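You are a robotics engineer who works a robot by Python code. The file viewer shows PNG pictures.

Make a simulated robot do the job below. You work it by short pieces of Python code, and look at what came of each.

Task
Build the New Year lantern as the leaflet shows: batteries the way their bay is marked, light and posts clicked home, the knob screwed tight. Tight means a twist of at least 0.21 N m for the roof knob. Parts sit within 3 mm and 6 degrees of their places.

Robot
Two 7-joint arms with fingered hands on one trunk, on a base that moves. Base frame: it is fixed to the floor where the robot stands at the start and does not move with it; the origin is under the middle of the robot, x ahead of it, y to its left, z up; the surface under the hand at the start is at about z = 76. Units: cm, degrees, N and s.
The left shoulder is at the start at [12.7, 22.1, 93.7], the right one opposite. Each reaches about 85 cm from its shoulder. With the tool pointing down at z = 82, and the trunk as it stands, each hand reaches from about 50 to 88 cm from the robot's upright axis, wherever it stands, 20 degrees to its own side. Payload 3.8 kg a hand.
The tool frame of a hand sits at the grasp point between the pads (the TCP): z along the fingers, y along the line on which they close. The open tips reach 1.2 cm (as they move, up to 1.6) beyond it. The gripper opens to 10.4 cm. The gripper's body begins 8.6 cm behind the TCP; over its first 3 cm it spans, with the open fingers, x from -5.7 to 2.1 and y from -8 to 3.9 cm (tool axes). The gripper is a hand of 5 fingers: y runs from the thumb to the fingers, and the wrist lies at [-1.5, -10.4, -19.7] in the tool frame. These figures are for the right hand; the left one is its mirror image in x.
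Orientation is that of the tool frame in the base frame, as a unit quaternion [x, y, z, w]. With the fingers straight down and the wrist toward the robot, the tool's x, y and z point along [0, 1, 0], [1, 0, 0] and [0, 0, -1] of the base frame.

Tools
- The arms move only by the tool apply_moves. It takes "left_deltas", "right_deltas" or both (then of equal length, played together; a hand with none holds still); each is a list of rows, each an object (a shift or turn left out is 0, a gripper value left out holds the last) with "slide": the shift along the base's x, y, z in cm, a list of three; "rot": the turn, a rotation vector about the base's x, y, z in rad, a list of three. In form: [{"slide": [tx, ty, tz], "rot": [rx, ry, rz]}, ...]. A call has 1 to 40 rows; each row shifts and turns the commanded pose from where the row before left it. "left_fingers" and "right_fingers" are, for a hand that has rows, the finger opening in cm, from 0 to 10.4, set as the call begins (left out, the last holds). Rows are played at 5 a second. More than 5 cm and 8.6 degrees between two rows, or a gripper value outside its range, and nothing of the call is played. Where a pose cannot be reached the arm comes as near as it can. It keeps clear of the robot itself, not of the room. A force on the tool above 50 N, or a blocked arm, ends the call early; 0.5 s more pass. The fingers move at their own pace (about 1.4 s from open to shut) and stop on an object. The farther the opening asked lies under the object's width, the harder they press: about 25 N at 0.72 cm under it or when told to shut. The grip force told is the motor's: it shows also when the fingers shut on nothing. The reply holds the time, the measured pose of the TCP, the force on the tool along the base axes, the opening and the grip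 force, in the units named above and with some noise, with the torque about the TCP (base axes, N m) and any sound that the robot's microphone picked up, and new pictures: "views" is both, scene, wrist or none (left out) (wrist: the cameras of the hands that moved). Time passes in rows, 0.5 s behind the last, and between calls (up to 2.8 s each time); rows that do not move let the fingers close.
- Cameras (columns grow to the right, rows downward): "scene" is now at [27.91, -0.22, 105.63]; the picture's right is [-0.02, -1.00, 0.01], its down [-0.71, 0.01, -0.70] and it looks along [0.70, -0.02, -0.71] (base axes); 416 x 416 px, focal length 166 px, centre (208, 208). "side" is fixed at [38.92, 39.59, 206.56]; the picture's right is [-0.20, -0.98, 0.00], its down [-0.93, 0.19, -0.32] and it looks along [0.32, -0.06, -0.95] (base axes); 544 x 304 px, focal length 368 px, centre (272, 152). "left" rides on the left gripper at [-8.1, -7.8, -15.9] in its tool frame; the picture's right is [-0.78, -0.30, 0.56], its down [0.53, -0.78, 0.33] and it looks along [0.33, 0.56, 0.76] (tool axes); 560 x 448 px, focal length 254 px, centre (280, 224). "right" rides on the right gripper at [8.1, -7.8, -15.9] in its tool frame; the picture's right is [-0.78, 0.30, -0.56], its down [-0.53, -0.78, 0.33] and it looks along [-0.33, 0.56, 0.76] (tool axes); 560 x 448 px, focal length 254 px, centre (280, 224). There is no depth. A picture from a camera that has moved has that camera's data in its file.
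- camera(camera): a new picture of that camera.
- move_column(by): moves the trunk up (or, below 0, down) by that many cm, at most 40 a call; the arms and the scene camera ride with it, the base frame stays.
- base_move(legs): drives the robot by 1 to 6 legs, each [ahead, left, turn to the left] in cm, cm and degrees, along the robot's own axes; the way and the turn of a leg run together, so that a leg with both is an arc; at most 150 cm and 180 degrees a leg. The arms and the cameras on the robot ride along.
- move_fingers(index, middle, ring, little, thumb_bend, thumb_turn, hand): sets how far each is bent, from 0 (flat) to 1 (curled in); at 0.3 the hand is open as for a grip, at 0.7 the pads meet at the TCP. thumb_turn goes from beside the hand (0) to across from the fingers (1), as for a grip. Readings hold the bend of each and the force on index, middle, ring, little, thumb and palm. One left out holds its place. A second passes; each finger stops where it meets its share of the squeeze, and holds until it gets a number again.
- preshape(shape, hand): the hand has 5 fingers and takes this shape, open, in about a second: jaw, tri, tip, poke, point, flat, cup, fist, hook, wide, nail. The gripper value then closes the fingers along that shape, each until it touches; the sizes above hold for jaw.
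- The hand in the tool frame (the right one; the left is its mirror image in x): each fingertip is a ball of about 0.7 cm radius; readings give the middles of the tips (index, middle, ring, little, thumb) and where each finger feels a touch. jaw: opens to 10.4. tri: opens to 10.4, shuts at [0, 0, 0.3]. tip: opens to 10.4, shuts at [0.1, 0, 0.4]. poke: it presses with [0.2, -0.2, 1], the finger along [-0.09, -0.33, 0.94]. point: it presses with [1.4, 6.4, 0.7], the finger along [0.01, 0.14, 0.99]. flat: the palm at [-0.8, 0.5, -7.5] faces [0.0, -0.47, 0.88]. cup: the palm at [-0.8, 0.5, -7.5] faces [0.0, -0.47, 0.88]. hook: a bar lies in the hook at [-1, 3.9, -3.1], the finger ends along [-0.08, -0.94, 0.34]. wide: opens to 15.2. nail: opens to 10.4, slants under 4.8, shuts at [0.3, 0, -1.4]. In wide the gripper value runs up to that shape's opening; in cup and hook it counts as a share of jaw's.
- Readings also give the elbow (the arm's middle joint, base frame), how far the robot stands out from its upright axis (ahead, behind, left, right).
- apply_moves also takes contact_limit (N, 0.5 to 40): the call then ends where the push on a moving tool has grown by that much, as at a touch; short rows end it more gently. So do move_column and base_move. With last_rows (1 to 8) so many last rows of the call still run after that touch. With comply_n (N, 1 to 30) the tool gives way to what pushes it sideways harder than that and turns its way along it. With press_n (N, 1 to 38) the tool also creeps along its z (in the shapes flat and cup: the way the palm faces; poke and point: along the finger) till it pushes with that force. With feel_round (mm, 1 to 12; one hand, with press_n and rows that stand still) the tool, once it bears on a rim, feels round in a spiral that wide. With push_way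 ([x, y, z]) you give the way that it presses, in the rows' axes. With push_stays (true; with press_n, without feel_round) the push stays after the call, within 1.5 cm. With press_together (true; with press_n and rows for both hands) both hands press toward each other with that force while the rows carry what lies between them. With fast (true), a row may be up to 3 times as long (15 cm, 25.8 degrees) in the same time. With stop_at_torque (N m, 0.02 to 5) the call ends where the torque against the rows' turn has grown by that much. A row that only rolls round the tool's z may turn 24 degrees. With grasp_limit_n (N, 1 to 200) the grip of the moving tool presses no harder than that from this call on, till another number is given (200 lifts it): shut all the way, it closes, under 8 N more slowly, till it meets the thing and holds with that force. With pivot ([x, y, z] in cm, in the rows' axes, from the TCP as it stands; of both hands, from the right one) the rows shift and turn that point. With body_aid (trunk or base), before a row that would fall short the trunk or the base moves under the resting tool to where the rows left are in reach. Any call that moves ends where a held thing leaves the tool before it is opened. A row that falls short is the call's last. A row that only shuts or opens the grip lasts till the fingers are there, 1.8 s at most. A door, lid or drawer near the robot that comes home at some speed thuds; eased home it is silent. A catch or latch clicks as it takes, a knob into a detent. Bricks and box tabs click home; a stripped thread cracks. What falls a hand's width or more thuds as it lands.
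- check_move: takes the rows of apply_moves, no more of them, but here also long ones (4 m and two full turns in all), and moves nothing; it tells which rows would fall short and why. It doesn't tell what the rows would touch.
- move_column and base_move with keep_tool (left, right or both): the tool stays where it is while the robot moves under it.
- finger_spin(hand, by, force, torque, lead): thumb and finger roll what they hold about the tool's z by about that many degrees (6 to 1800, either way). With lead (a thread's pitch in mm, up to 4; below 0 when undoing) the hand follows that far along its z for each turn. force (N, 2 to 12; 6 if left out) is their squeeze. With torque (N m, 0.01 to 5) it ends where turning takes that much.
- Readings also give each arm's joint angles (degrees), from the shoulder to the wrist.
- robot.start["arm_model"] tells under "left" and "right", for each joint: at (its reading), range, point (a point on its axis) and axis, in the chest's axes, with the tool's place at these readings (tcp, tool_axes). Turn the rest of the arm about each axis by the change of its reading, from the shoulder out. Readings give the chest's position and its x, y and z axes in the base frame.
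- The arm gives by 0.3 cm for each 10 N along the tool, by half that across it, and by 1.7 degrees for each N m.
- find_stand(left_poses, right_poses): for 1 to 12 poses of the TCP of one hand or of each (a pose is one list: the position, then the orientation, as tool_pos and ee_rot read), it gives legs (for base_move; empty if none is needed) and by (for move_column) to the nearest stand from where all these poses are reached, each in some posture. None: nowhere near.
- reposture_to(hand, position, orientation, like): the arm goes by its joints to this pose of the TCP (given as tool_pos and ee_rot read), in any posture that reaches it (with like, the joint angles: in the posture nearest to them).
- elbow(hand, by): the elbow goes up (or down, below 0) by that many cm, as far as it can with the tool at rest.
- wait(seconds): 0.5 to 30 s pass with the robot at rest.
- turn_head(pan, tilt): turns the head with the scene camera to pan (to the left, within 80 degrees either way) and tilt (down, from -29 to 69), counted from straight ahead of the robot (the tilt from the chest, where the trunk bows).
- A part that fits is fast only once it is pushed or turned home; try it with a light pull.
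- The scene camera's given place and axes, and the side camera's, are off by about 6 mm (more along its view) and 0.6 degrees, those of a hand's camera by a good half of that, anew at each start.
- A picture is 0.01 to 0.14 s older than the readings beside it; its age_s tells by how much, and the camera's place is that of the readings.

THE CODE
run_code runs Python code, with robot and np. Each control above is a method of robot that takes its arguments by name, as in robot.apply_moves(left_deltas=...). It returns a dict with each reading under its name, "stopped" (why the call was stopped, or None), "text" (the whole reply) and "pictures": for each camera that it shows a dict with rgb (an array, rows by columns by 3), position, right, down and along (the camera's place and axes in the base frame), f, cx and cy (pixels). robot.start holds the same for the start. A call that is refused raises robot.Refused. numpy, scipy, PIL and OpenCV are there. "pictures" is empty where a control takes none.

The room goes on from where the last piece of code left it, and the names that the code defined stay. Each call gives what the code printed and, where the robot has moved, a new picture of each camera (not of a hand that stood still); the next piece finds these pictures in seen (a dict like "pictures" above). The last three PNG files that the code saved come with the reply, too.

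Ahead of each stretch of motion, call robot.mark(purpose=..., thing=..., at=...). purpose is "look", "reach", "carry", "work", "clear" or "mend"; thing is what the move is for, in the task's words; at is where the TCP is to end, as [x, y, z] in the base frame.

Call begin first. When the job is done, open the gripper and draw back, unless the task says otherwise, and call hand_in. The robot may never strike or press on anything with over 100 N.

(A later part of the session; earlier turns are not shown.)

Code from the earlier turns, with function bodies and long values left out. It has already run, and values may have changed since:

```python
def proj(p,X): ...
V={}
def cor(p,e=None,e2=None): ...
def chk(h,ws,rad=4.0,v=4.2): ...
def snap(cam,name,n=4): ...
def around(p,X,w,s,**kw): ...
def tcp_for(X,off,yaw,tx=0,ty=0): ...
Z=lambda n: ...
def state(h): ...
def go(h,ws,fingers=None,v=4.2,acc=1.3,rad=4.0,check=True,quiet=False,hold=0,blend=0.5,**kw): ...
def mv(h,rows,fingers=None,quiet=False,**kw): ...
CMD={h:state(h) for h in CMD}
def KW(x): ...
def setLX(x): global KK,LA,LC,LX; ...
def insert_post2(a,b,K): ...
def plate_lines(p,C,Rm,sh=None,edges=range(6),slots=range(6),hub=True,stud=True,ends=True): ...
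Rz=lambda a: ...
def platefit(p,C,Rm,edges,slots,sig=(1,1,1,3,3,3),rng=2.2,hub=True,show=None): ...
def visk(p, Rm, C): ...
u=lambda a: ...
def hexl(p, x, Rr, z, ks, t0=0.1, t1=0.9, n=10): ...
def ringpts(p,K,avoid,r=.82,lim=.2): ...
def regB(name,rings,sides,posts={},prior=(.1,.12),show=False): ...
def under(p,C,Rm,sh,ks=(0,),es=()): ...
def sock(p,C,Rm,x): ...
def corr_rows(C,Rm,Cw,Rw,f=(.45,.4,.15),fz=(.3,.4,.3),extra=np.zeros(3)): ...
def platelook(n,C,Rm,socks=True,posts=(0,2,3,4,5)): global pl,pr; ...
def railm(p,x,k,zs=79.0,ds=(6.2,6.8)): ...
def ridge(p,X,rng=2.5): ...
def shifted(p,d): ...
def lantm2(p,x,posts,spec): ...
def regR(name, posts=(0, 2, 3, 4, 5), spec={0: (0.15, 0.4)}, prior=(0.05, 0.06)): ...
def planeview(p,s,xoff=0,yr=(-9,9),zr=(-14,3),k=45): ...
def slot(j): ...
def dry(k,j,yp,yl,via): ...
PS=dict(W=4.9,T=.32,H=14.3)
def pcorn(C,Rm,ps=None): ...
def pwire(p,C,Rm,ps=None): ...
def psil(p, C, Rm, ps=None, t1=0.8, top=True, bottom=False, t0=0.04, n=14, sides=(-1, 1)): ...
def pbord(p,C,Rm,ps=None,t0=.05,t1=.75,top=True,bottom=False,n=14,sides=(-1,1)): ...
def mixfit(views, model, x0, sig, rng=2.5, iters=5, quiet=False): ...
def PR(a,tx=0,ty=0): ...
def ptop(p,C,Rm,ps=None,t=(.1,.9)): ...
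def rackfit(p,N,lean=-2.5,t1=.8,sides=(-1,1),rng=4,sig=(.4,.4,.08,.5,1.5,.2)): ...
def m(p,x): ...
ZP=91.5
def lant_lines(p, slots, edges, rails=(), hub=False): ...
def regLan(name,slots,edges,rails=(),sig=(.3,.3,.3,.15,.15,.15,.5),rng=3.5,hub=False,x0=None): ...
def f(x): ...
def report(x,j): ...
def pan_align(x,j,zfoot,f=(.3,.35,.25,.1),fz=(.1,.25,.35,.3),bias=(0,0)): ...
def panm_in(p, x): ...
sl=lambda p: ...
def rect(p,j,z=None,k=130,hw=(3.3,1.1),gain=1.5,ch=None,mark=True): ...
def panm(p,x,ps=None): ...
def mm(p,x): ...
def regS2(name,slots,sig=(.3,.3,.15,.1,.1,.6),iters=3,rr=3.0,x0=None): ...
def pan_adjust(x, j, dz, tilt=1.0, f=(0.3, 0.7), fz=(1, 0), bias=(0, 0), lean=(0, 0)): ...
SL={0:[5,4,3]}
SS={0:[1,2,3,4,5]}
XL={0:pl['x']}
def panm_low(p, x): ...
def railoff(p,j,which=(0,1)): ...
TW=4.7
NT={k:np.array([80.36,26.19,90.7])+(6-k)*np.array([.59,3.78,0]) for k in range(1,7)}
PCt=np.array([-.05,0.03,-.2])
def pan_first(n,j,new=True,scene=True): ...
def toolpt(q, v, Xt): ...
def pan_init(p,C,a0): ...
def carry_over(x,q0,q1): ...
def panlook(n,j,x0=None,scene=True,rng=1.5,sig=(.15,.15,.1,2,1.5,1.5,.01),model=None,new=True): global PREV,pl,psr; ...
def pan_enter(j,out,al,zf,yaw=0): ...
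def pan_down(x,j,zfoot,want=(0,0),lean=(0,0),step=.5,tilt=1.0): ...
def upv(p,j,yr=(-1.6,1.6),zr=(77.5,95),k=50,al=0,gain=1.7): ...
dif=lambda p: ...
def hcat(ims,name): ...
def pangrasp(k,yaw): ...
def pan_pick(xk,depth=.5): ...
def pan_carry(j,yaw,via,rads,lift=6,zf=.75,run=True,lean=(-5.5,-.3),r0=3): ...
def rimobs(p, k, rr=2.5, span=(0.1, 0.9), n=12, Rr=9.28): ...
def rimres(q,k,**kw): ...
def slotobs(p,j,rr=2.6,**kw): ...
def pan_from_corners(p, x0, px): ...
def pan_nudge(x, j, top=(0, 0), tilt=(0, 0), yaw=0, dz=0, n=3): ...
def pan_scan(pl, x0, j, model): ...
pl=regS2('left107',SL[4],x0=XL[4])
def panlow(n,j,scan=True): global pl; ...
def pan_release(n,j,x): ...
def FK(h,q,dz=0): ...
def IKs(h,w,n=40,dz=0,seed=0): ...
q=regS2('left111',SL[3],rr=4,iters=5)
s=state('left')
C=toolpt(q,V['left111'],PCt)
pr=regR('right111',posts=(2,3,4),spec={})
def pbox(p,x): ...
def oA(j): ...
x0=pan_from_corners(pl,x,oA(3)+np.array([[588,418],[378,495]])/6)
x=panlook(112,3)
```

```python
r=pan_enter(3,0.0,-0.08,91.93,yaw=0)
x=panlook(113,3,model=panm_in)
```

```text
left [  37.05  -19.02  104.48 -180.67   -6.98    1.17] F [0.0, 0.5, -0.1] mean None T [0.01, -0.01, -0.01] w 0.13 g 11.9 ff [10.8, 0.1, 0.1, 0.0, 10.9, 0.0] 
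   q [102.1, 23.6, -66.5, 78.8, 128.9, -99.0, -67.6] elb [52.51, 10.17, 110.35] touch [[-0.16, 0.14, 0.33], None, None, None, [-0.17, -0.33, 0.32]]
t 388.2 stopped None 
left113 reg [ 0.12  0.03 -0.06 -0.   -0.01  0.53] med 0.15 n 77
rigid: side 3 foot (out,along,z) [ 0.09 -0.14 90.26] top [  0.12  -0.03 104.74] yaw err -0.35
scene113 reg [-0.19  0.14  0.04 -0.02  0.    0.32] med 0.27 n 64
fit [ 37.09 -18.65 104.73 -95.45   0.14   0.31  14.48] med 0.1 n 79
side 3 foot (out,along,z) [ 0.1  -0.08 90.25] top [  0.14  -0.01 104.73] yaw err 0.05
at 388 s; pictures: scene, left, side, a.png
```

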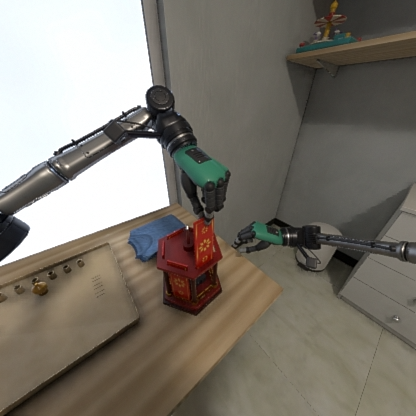

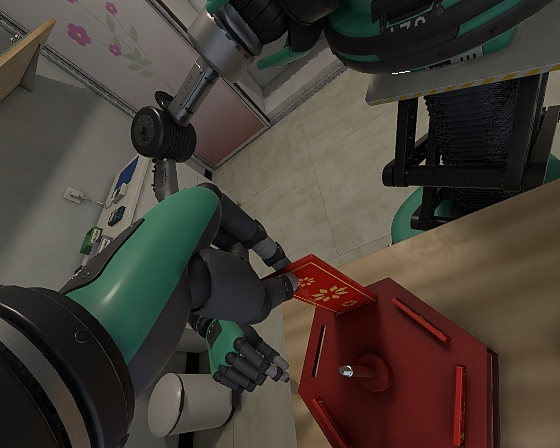

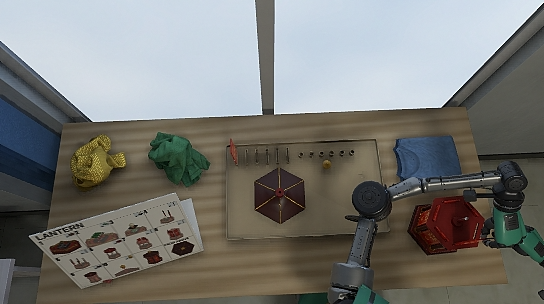

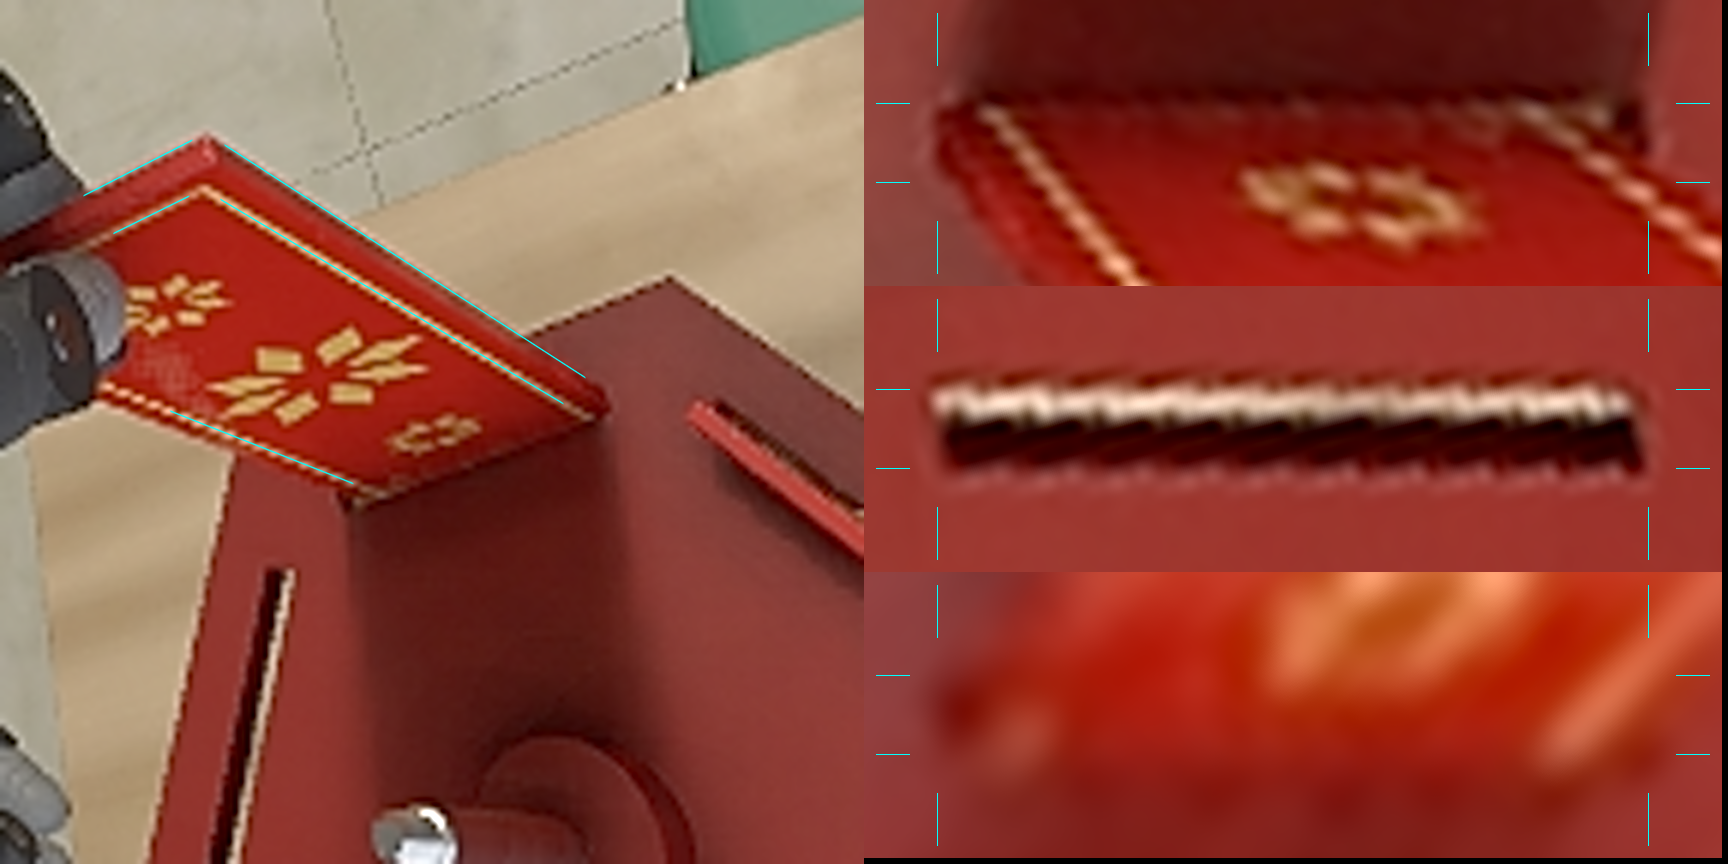

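```python
rows=pan_down(x,3,80.0,want=(.04,0),tilt=.5)
r=mv('left',rows+Z(1),contact_limit=2.5)
for cam in ('left','right','scene'): snap(cam,cam+'114')
SL[3]=[2,'r2','r4',('r3',{'span':(.74,.95),'n':6})]
pl=regS2('left114',SL[3],x0=XL[3]); x0=carry_over(PREV[0],PREV[1],pl); report(x0,3)
pr=regR('right114',posts=(2,3,4),spec={})
rl=lambda p,j:[proj(p,X) for X in railm(p,LX,j,ds=(6.075,6.9))]
hcat([around(pl,np.r_[slot(3)[0][:2],ZP],100,4,gain=1.5),around(pr,np.r_[slot(3)[0][:2],84],75,7,gain=1.5,lines=pbox(pr,x0)+rl(pr,3))],'a.png')
hcat([around(cor(V['scene114']),np.r_[slot(3)[0][:2],84],30,14,gain=1.8),around(pr,np.r_[slot(3)[0][:2],80],40,12,gain=1.5)],'b.png')
```

```text
down -10.245854471481408 shift [ 0.1  -0.02  0.  ] rot [-0.15  0.09  0.  ]
left [  37.17  -18.95   94.29 -180.71   -6.93    1.18] F [0.4, -0.6, -1.2] mean None T [-0.02, -0.03, -0.01] w 0.06 g 12.2 ff [11.3, 0.0, 0.0, 0.0, 11.3, 0.0] 
   q [92.6, 27.0, -71.3, 84.0, 122.9, -91.8, -74.3] elb [53.05, 11.86, 105.64] touch [[-0.15, 0.08, 0.38], None, None, None, [-0.19, -0.28, 0.26]]
t 392.9 stopped None 
left114 reg [ 0.15  0.02  0.02 -0.   -0.    0.38] med 0.1 n 49
side 3 foot (out,along,z) [-0.09 -0.13 80.03] top [-0.04 -0.05 94.51] yaw err -0.09
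fit [ 0.12  0.22 -0.61] med res 0.21 n 86
at 393 s; pictures: scene, left, side, a.png, b.png
```

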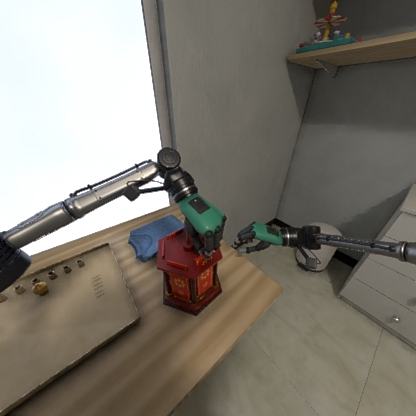

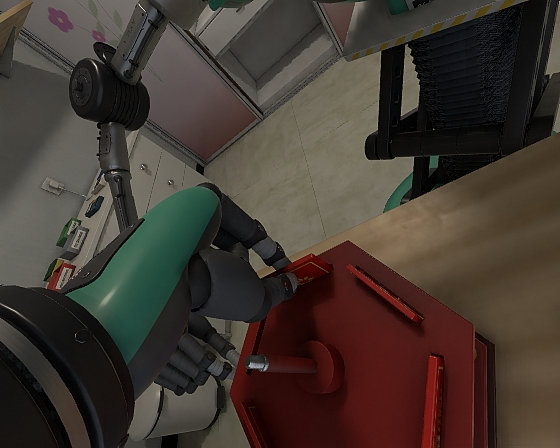

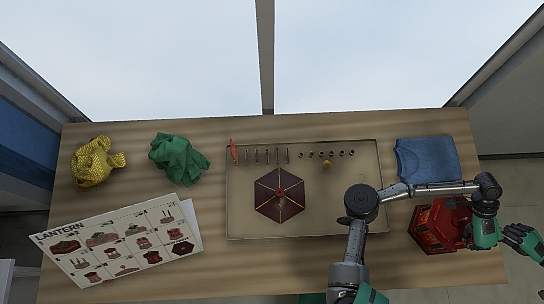

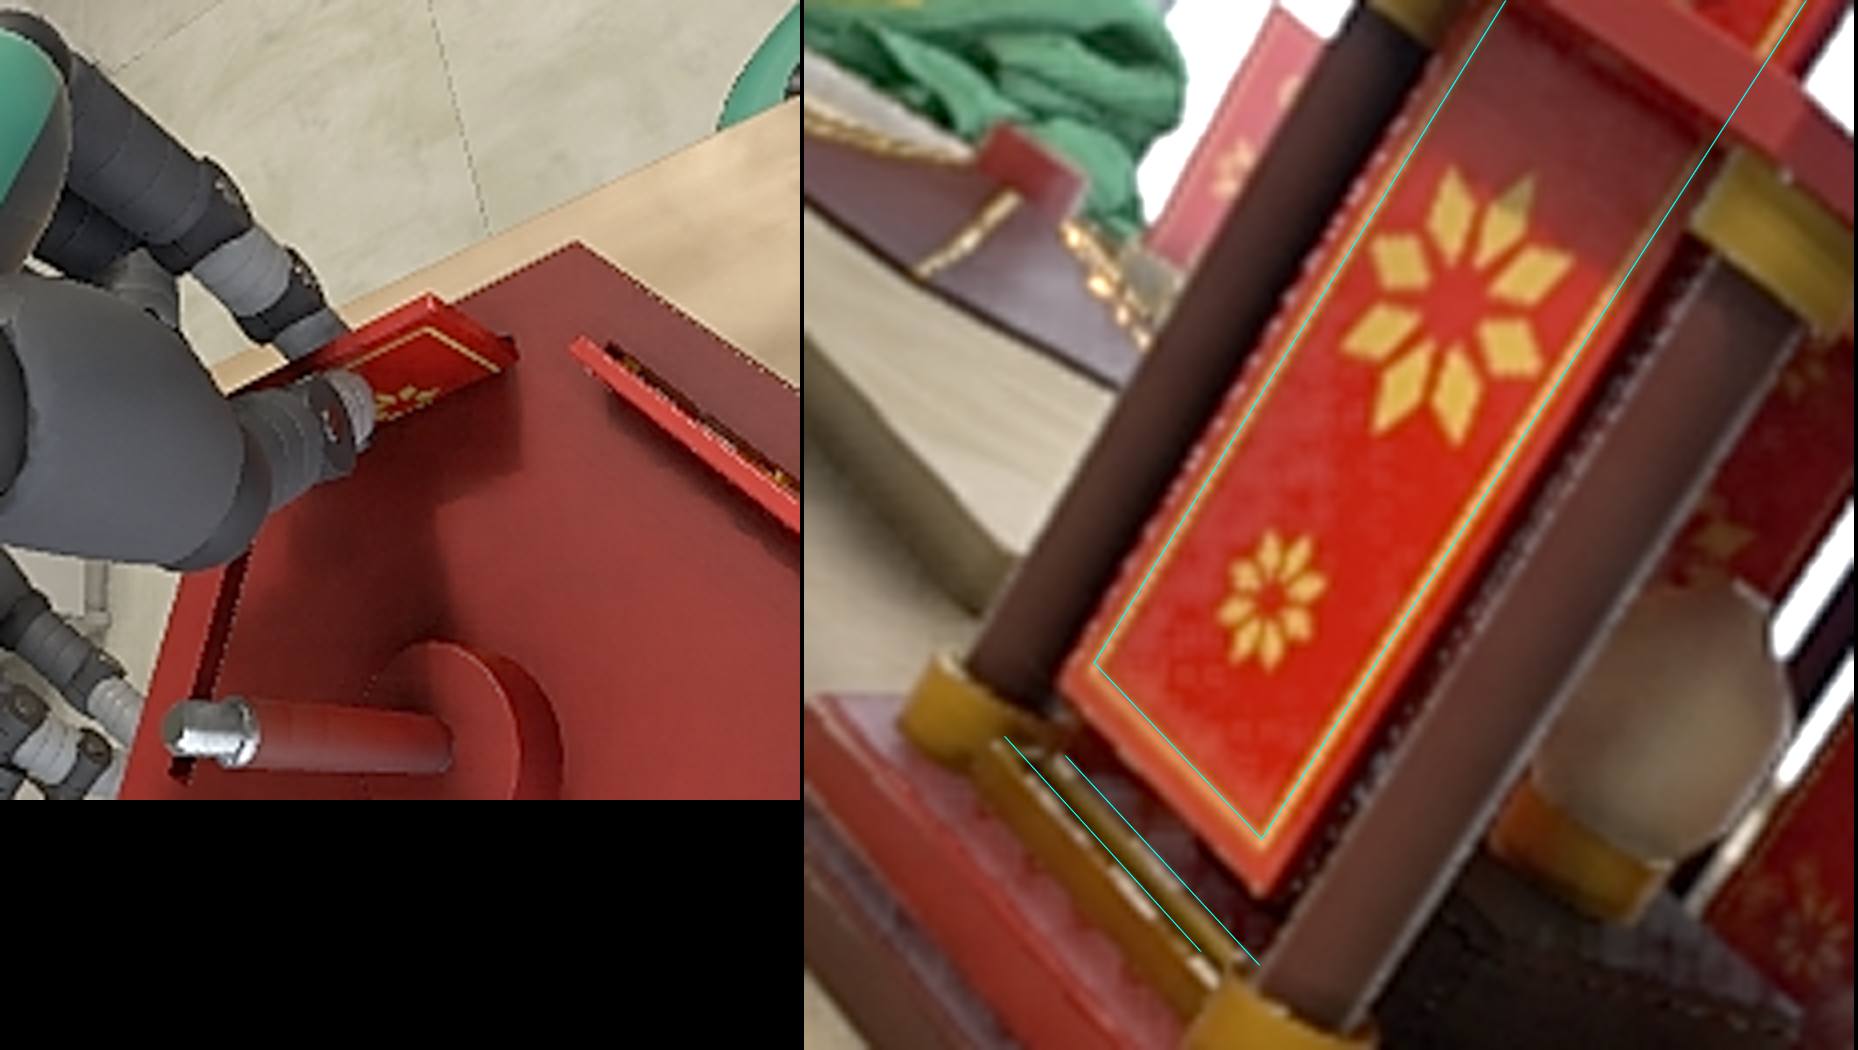

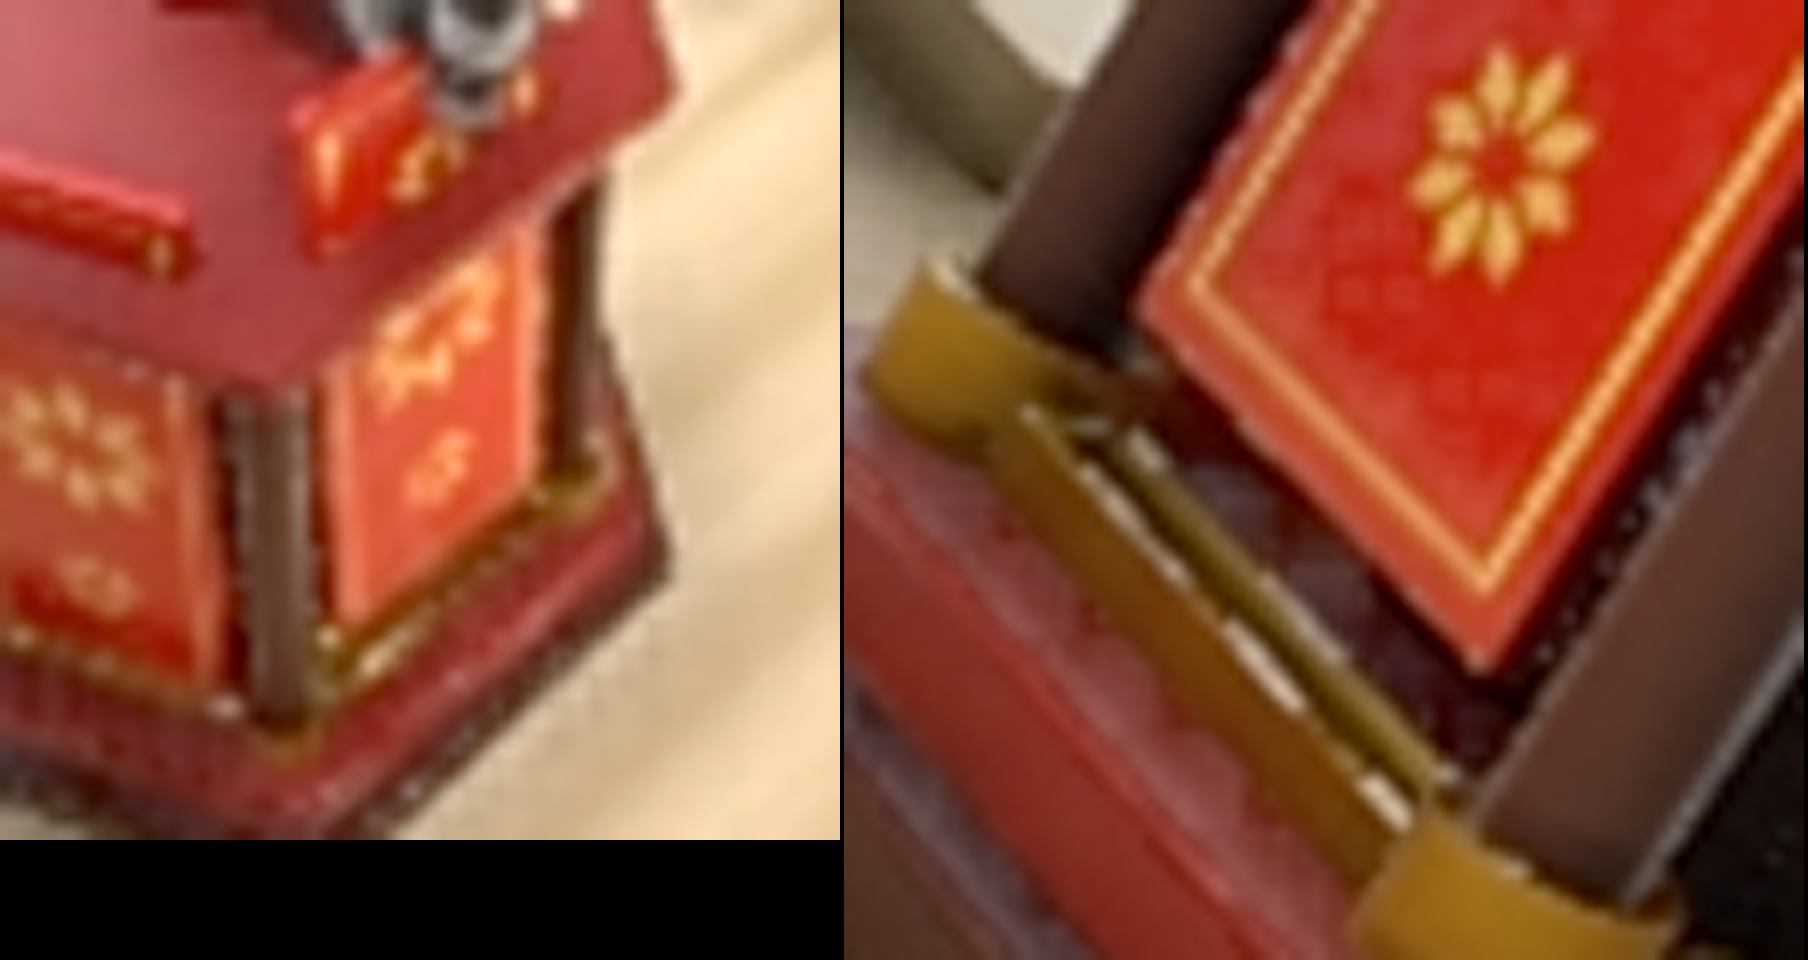

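```python
x=x0; PREV=(x,pl)
r=mv('left',pan_nudge(x,3,top=(.03,.03),tilt=(.8,.5),dz=-.6,n=2)+[[0,0,-.25],[0,0,-.2],[0,0,-.15]]+Z(3),contact_limit=2.0)
def panR(n,j):
    global pl,pr,PREV
    for cam in ('left','right','scene'): snap(cam,f'{cam}{n}')
    pl=regS2(f'left{n}',SL[j],x0=XL[j]); x0=carry_over(PREV[0],PREV[1],pl); report(x0,j); PREV=(x0,pl)
    pr=regR(f'right{n}',posts=(2,3,4),spec={})
    hcat([around(pl,np.r_[slot(j)[0][:2],ZP],60,7,gain=1.5,lines=pbox(pl,x0)),around(pr,np.r_[slot(j)[0][:2],85],75,7,gain=1.5,lines=pbox(pr,x0)+rl(pr,j))],'a.png')
    hcat([around(cor(V[f'scene{n}']),np.r_[slot(j)[0][:2],84],30,14,gain=1.8),around(pr,np.r_[slot(j)[0][:2],80],40,12,gain=1.5)],'b.png'); return x0
x=panR(115,3)
```

```text
shift [-0.03 -0.03 -0.6 ] rot [-0.12  0.19  0.  ]
left [  37.19  -19.11   93.01 -180.72   -7.37    1.54] F [0.0, -0.4, -0.8] mean [-0.23, 0.07, -0.16] T [0.0, 0.03, -0.01] w 0.06 g 11.7 ff [11.4, 0.0, 0.0, 0.0, 11.2, 0.1] 
   q [91.1, 27.4, -71.4, 84.3, 122.1, -90.9, -75.4] elb [53.17, 12.09, 104.93] touch [[-0.23, 0.13, 0.38], None, None, None, [-0.2, -0.31, 0.24]]
t 394.7 stopped None 
left115 reg [ 0.14  0.06  0.   -0.   -0.    0.24] med 0.16 n 45
side 3 foot (out,along,z) [ 0.01 -0.03 78.8 ] top [-0.05 -0.05 93.28] yaw err -0.26
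fit [ 0.08  0.18 -0.54] med res 0.21 n 83
at 395 s; pictures: scene, left, side, a.png, b.png
```

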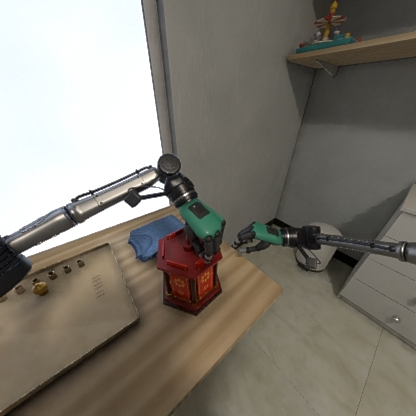

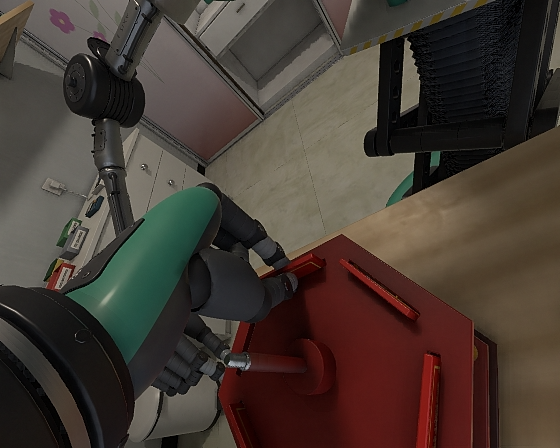

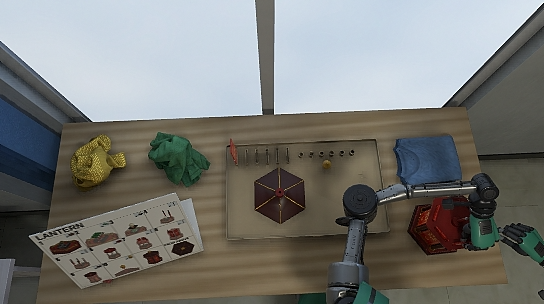

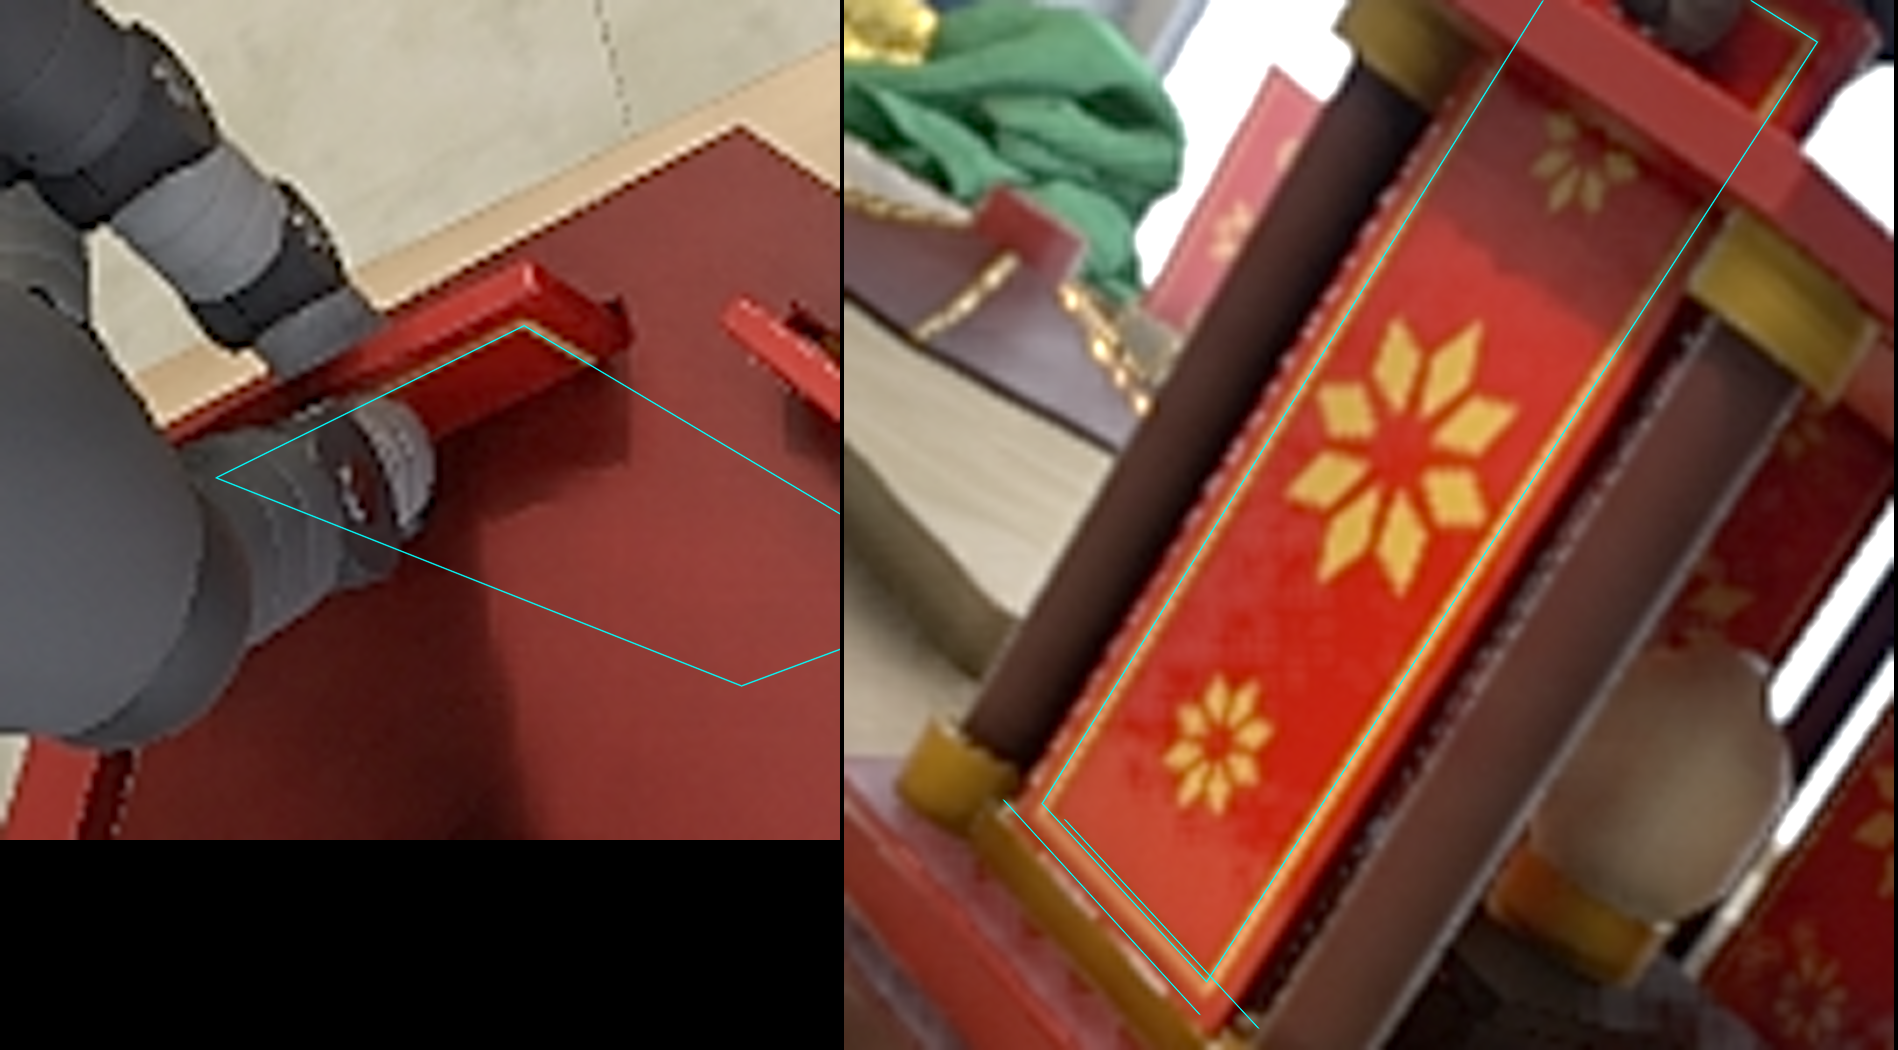

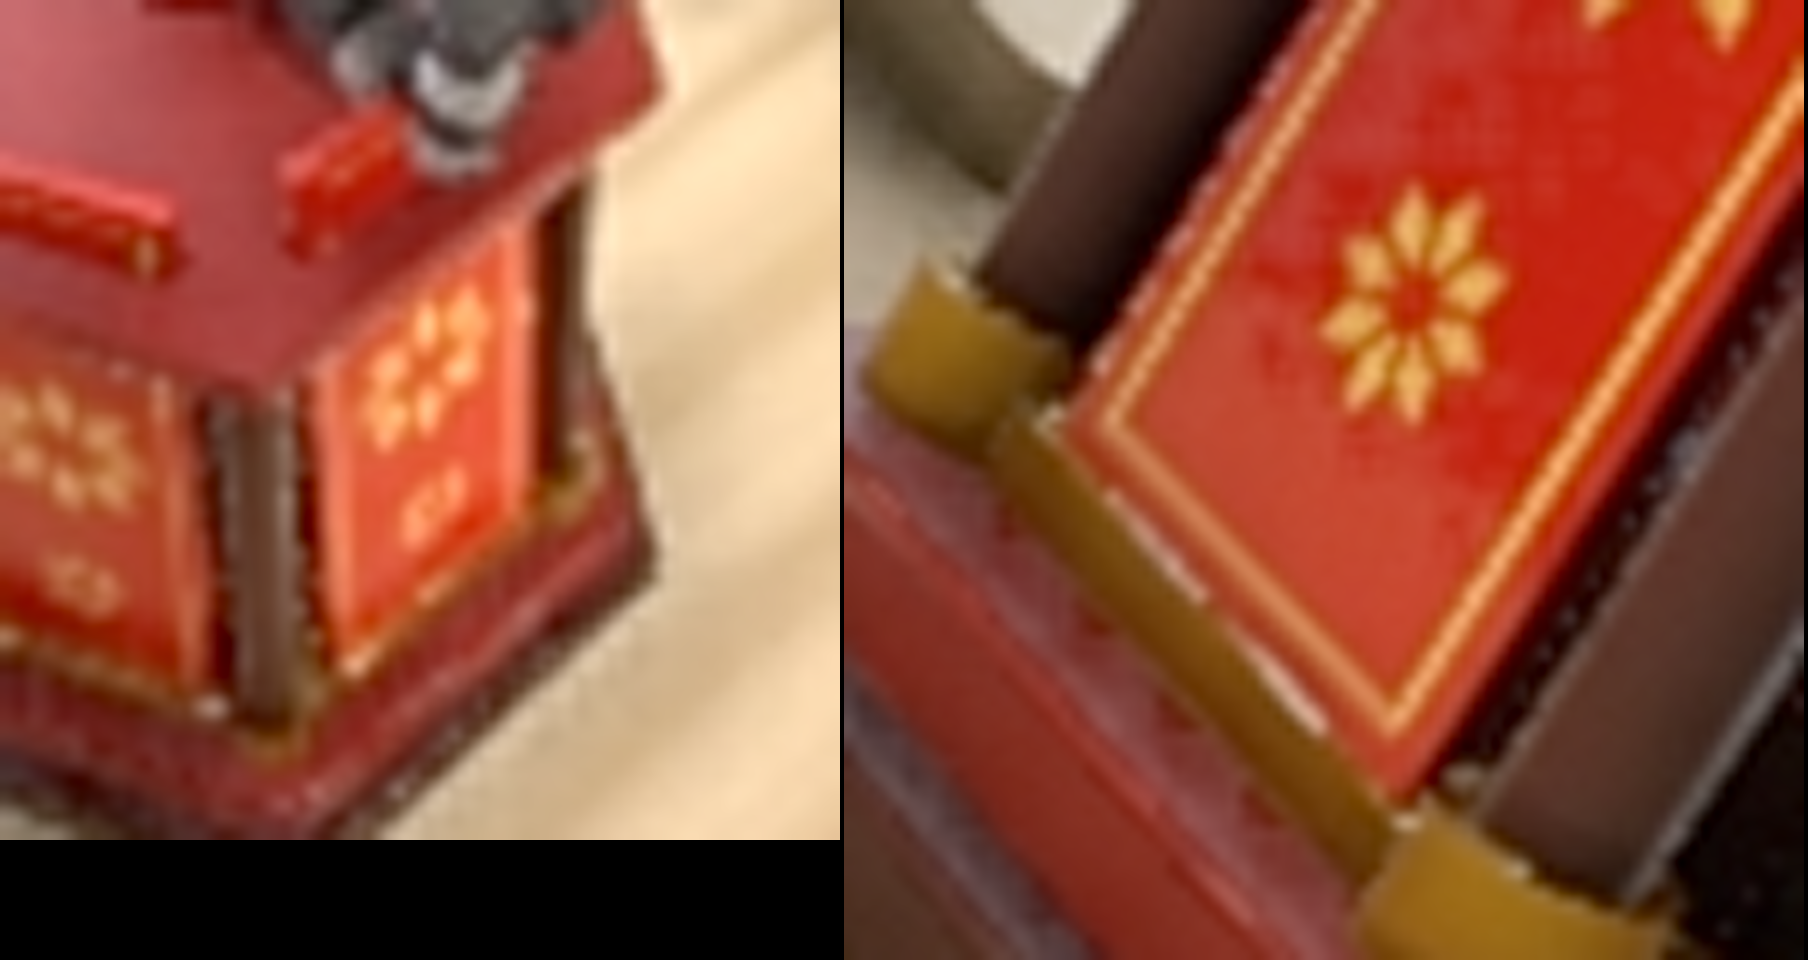

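```python
s=state('left'); robot.mark(purpose='clear',thing='panel',at=[float(s[0]),float(s[1]),101.0])
mv('left',[[0,0,0],[0,0,0.05],[0,0,.15]],fingers=1.6,quiet=True)
x=panR(116,3)
xs=x.copy(); xs[2]=92.76
hcat([around(pl,np.r_[slot(3)[0][:2],ZP],60,7,gain=1.5,lines=pbox(pl,xs)),around(pr,np.r_[slot(3)[0][:2],85],75,7,gain=1.5,lines=pbox(pr,xs))],'a.png')
g=tcp_for(NT[1]+[-.2,.12,-.5],[-.05,0.05,.35],84,-3.5,-.3); c=CMD['left'].copy()
wsN=[c+[0,0,9,0,0,0],[45,-9,103,-135,-4.4,0],[64,3,102,-60,-4.4,0],[78,29,98,45,-4.4,0],g+[0,0,5,0,0,0],g+[0,0,2.0,0,0,0]]
chk('left',wsN,rad=[2.5,6,10,12,2])
```

```text
left116 reg [ 0.15  0.2   0.01 -0.01 -0.01  0.27] med 0.26 n 34
side 3 foot (out,along,z) [ 0.02 -0.05 79.09] top [-0.04 -0.07 93.57] yaw err -0.26
fit [ 0.12  0.2  -0.63] med res 0.29 n 81
38 rows: every row is in reach
at 397 s; pictures: scene, left, side, b.png, a.png
```

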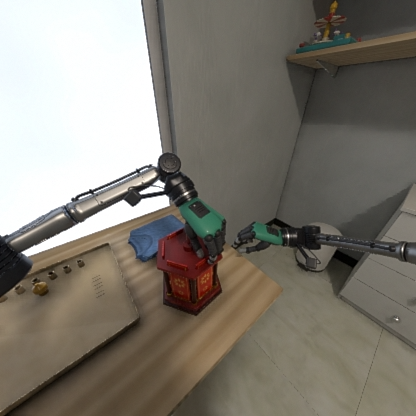

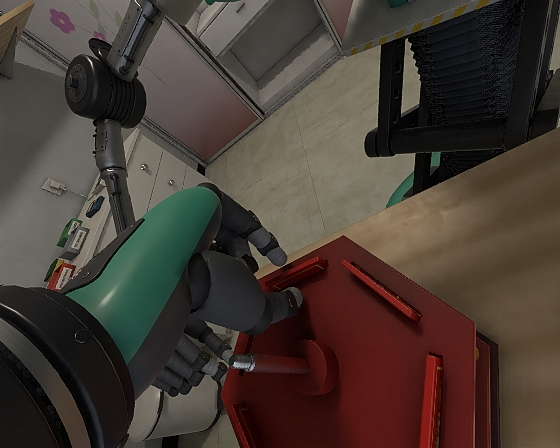

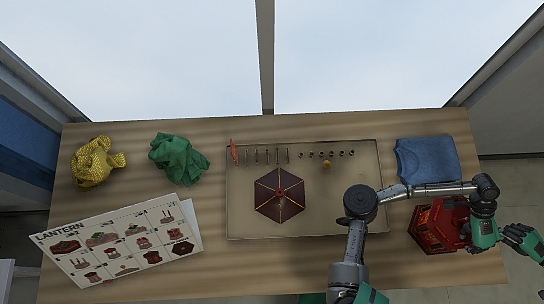

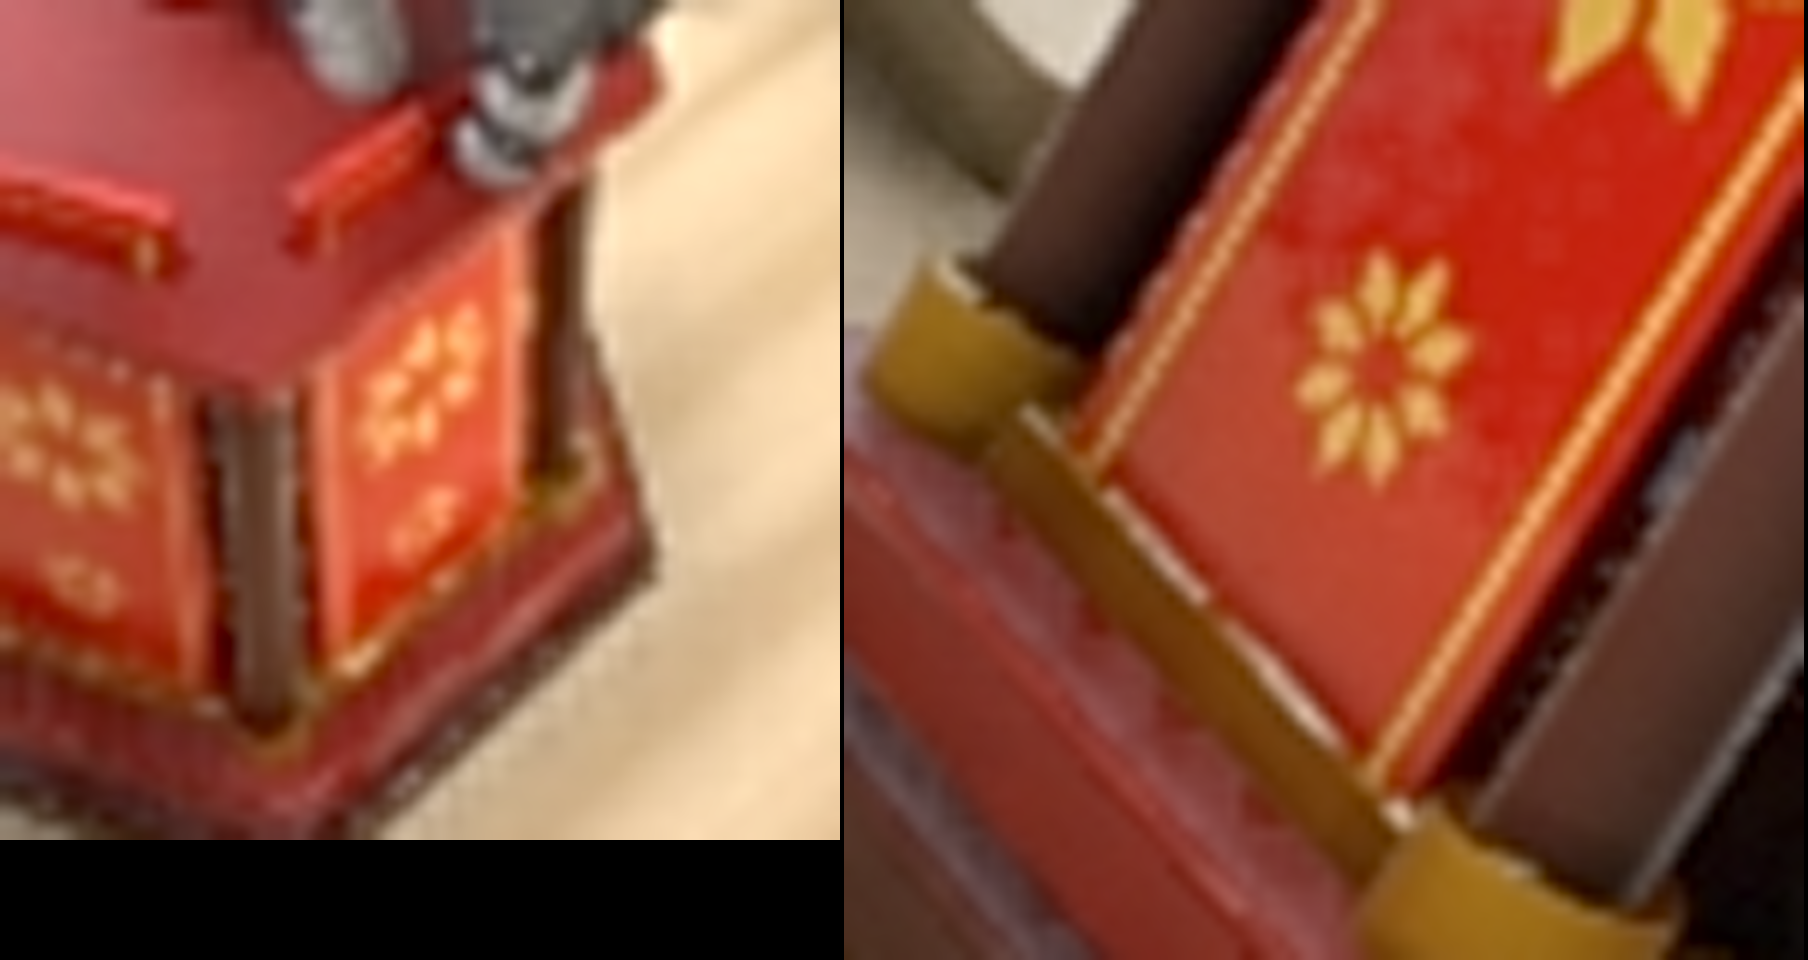

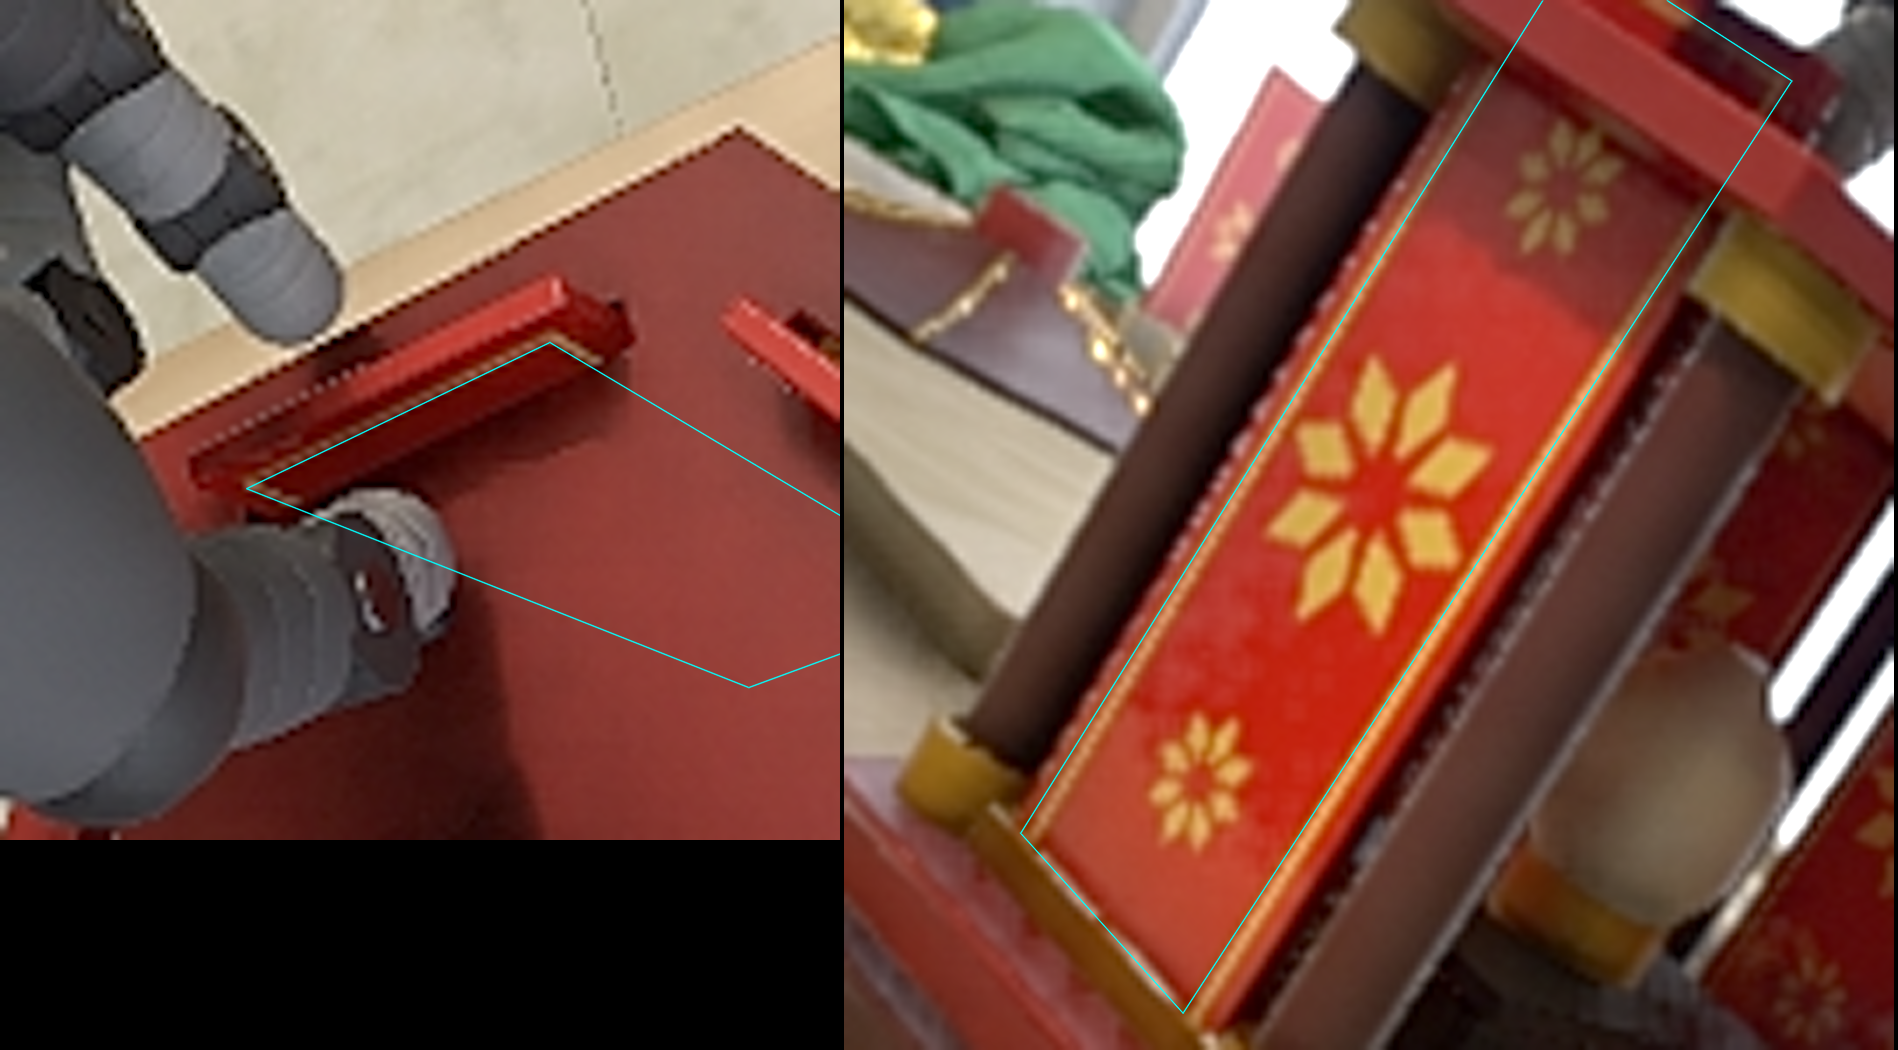

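```python
robot.mark(purpose='reach',thing='panel',at=[float(v) for v in g[:3]])
r=go('left',wsN,rad=[2.5,6,10,12,2],v=4.6,hold=2,blend=0)
p=snap('left','left117')
xk,L=rackfit(p,NT[1]+[-.2,.12,0],sides=(-1,1))
hcat([around(p,NT[1]-[0,0,4],80,6,lines=L,gain=1.2),around(p,NT[1]-[0,0,4],80,6,gain=1.2)],'b.png')
```

```text
err [-0.03 -0.04  0.12  0.18 -0.    0.11]
left [83.02 45.1  92.66 84.18 -3.5  -0.19] F [-0.4, -0.1, -0.9] mean [0.21, -0.17, 0.16] T [-0.02, -0.01, -0.01] w 1.64 g 0.0 ff [0.0, 0.1, 0.0, 0.0, 0.0, 0.1] 
   q [82.0, 93.3, -66.7, 68.3, 49.9, -102.7, 100.0] elb [48.82, 43.01, 109.89] touch None
t 405.5 stopped None 
fit [83.09 45.25 90.72 -8.68 -2.57 -0.01] med 0.12 n 66
at 405 s; pictures: scene, left, side, b.png
```

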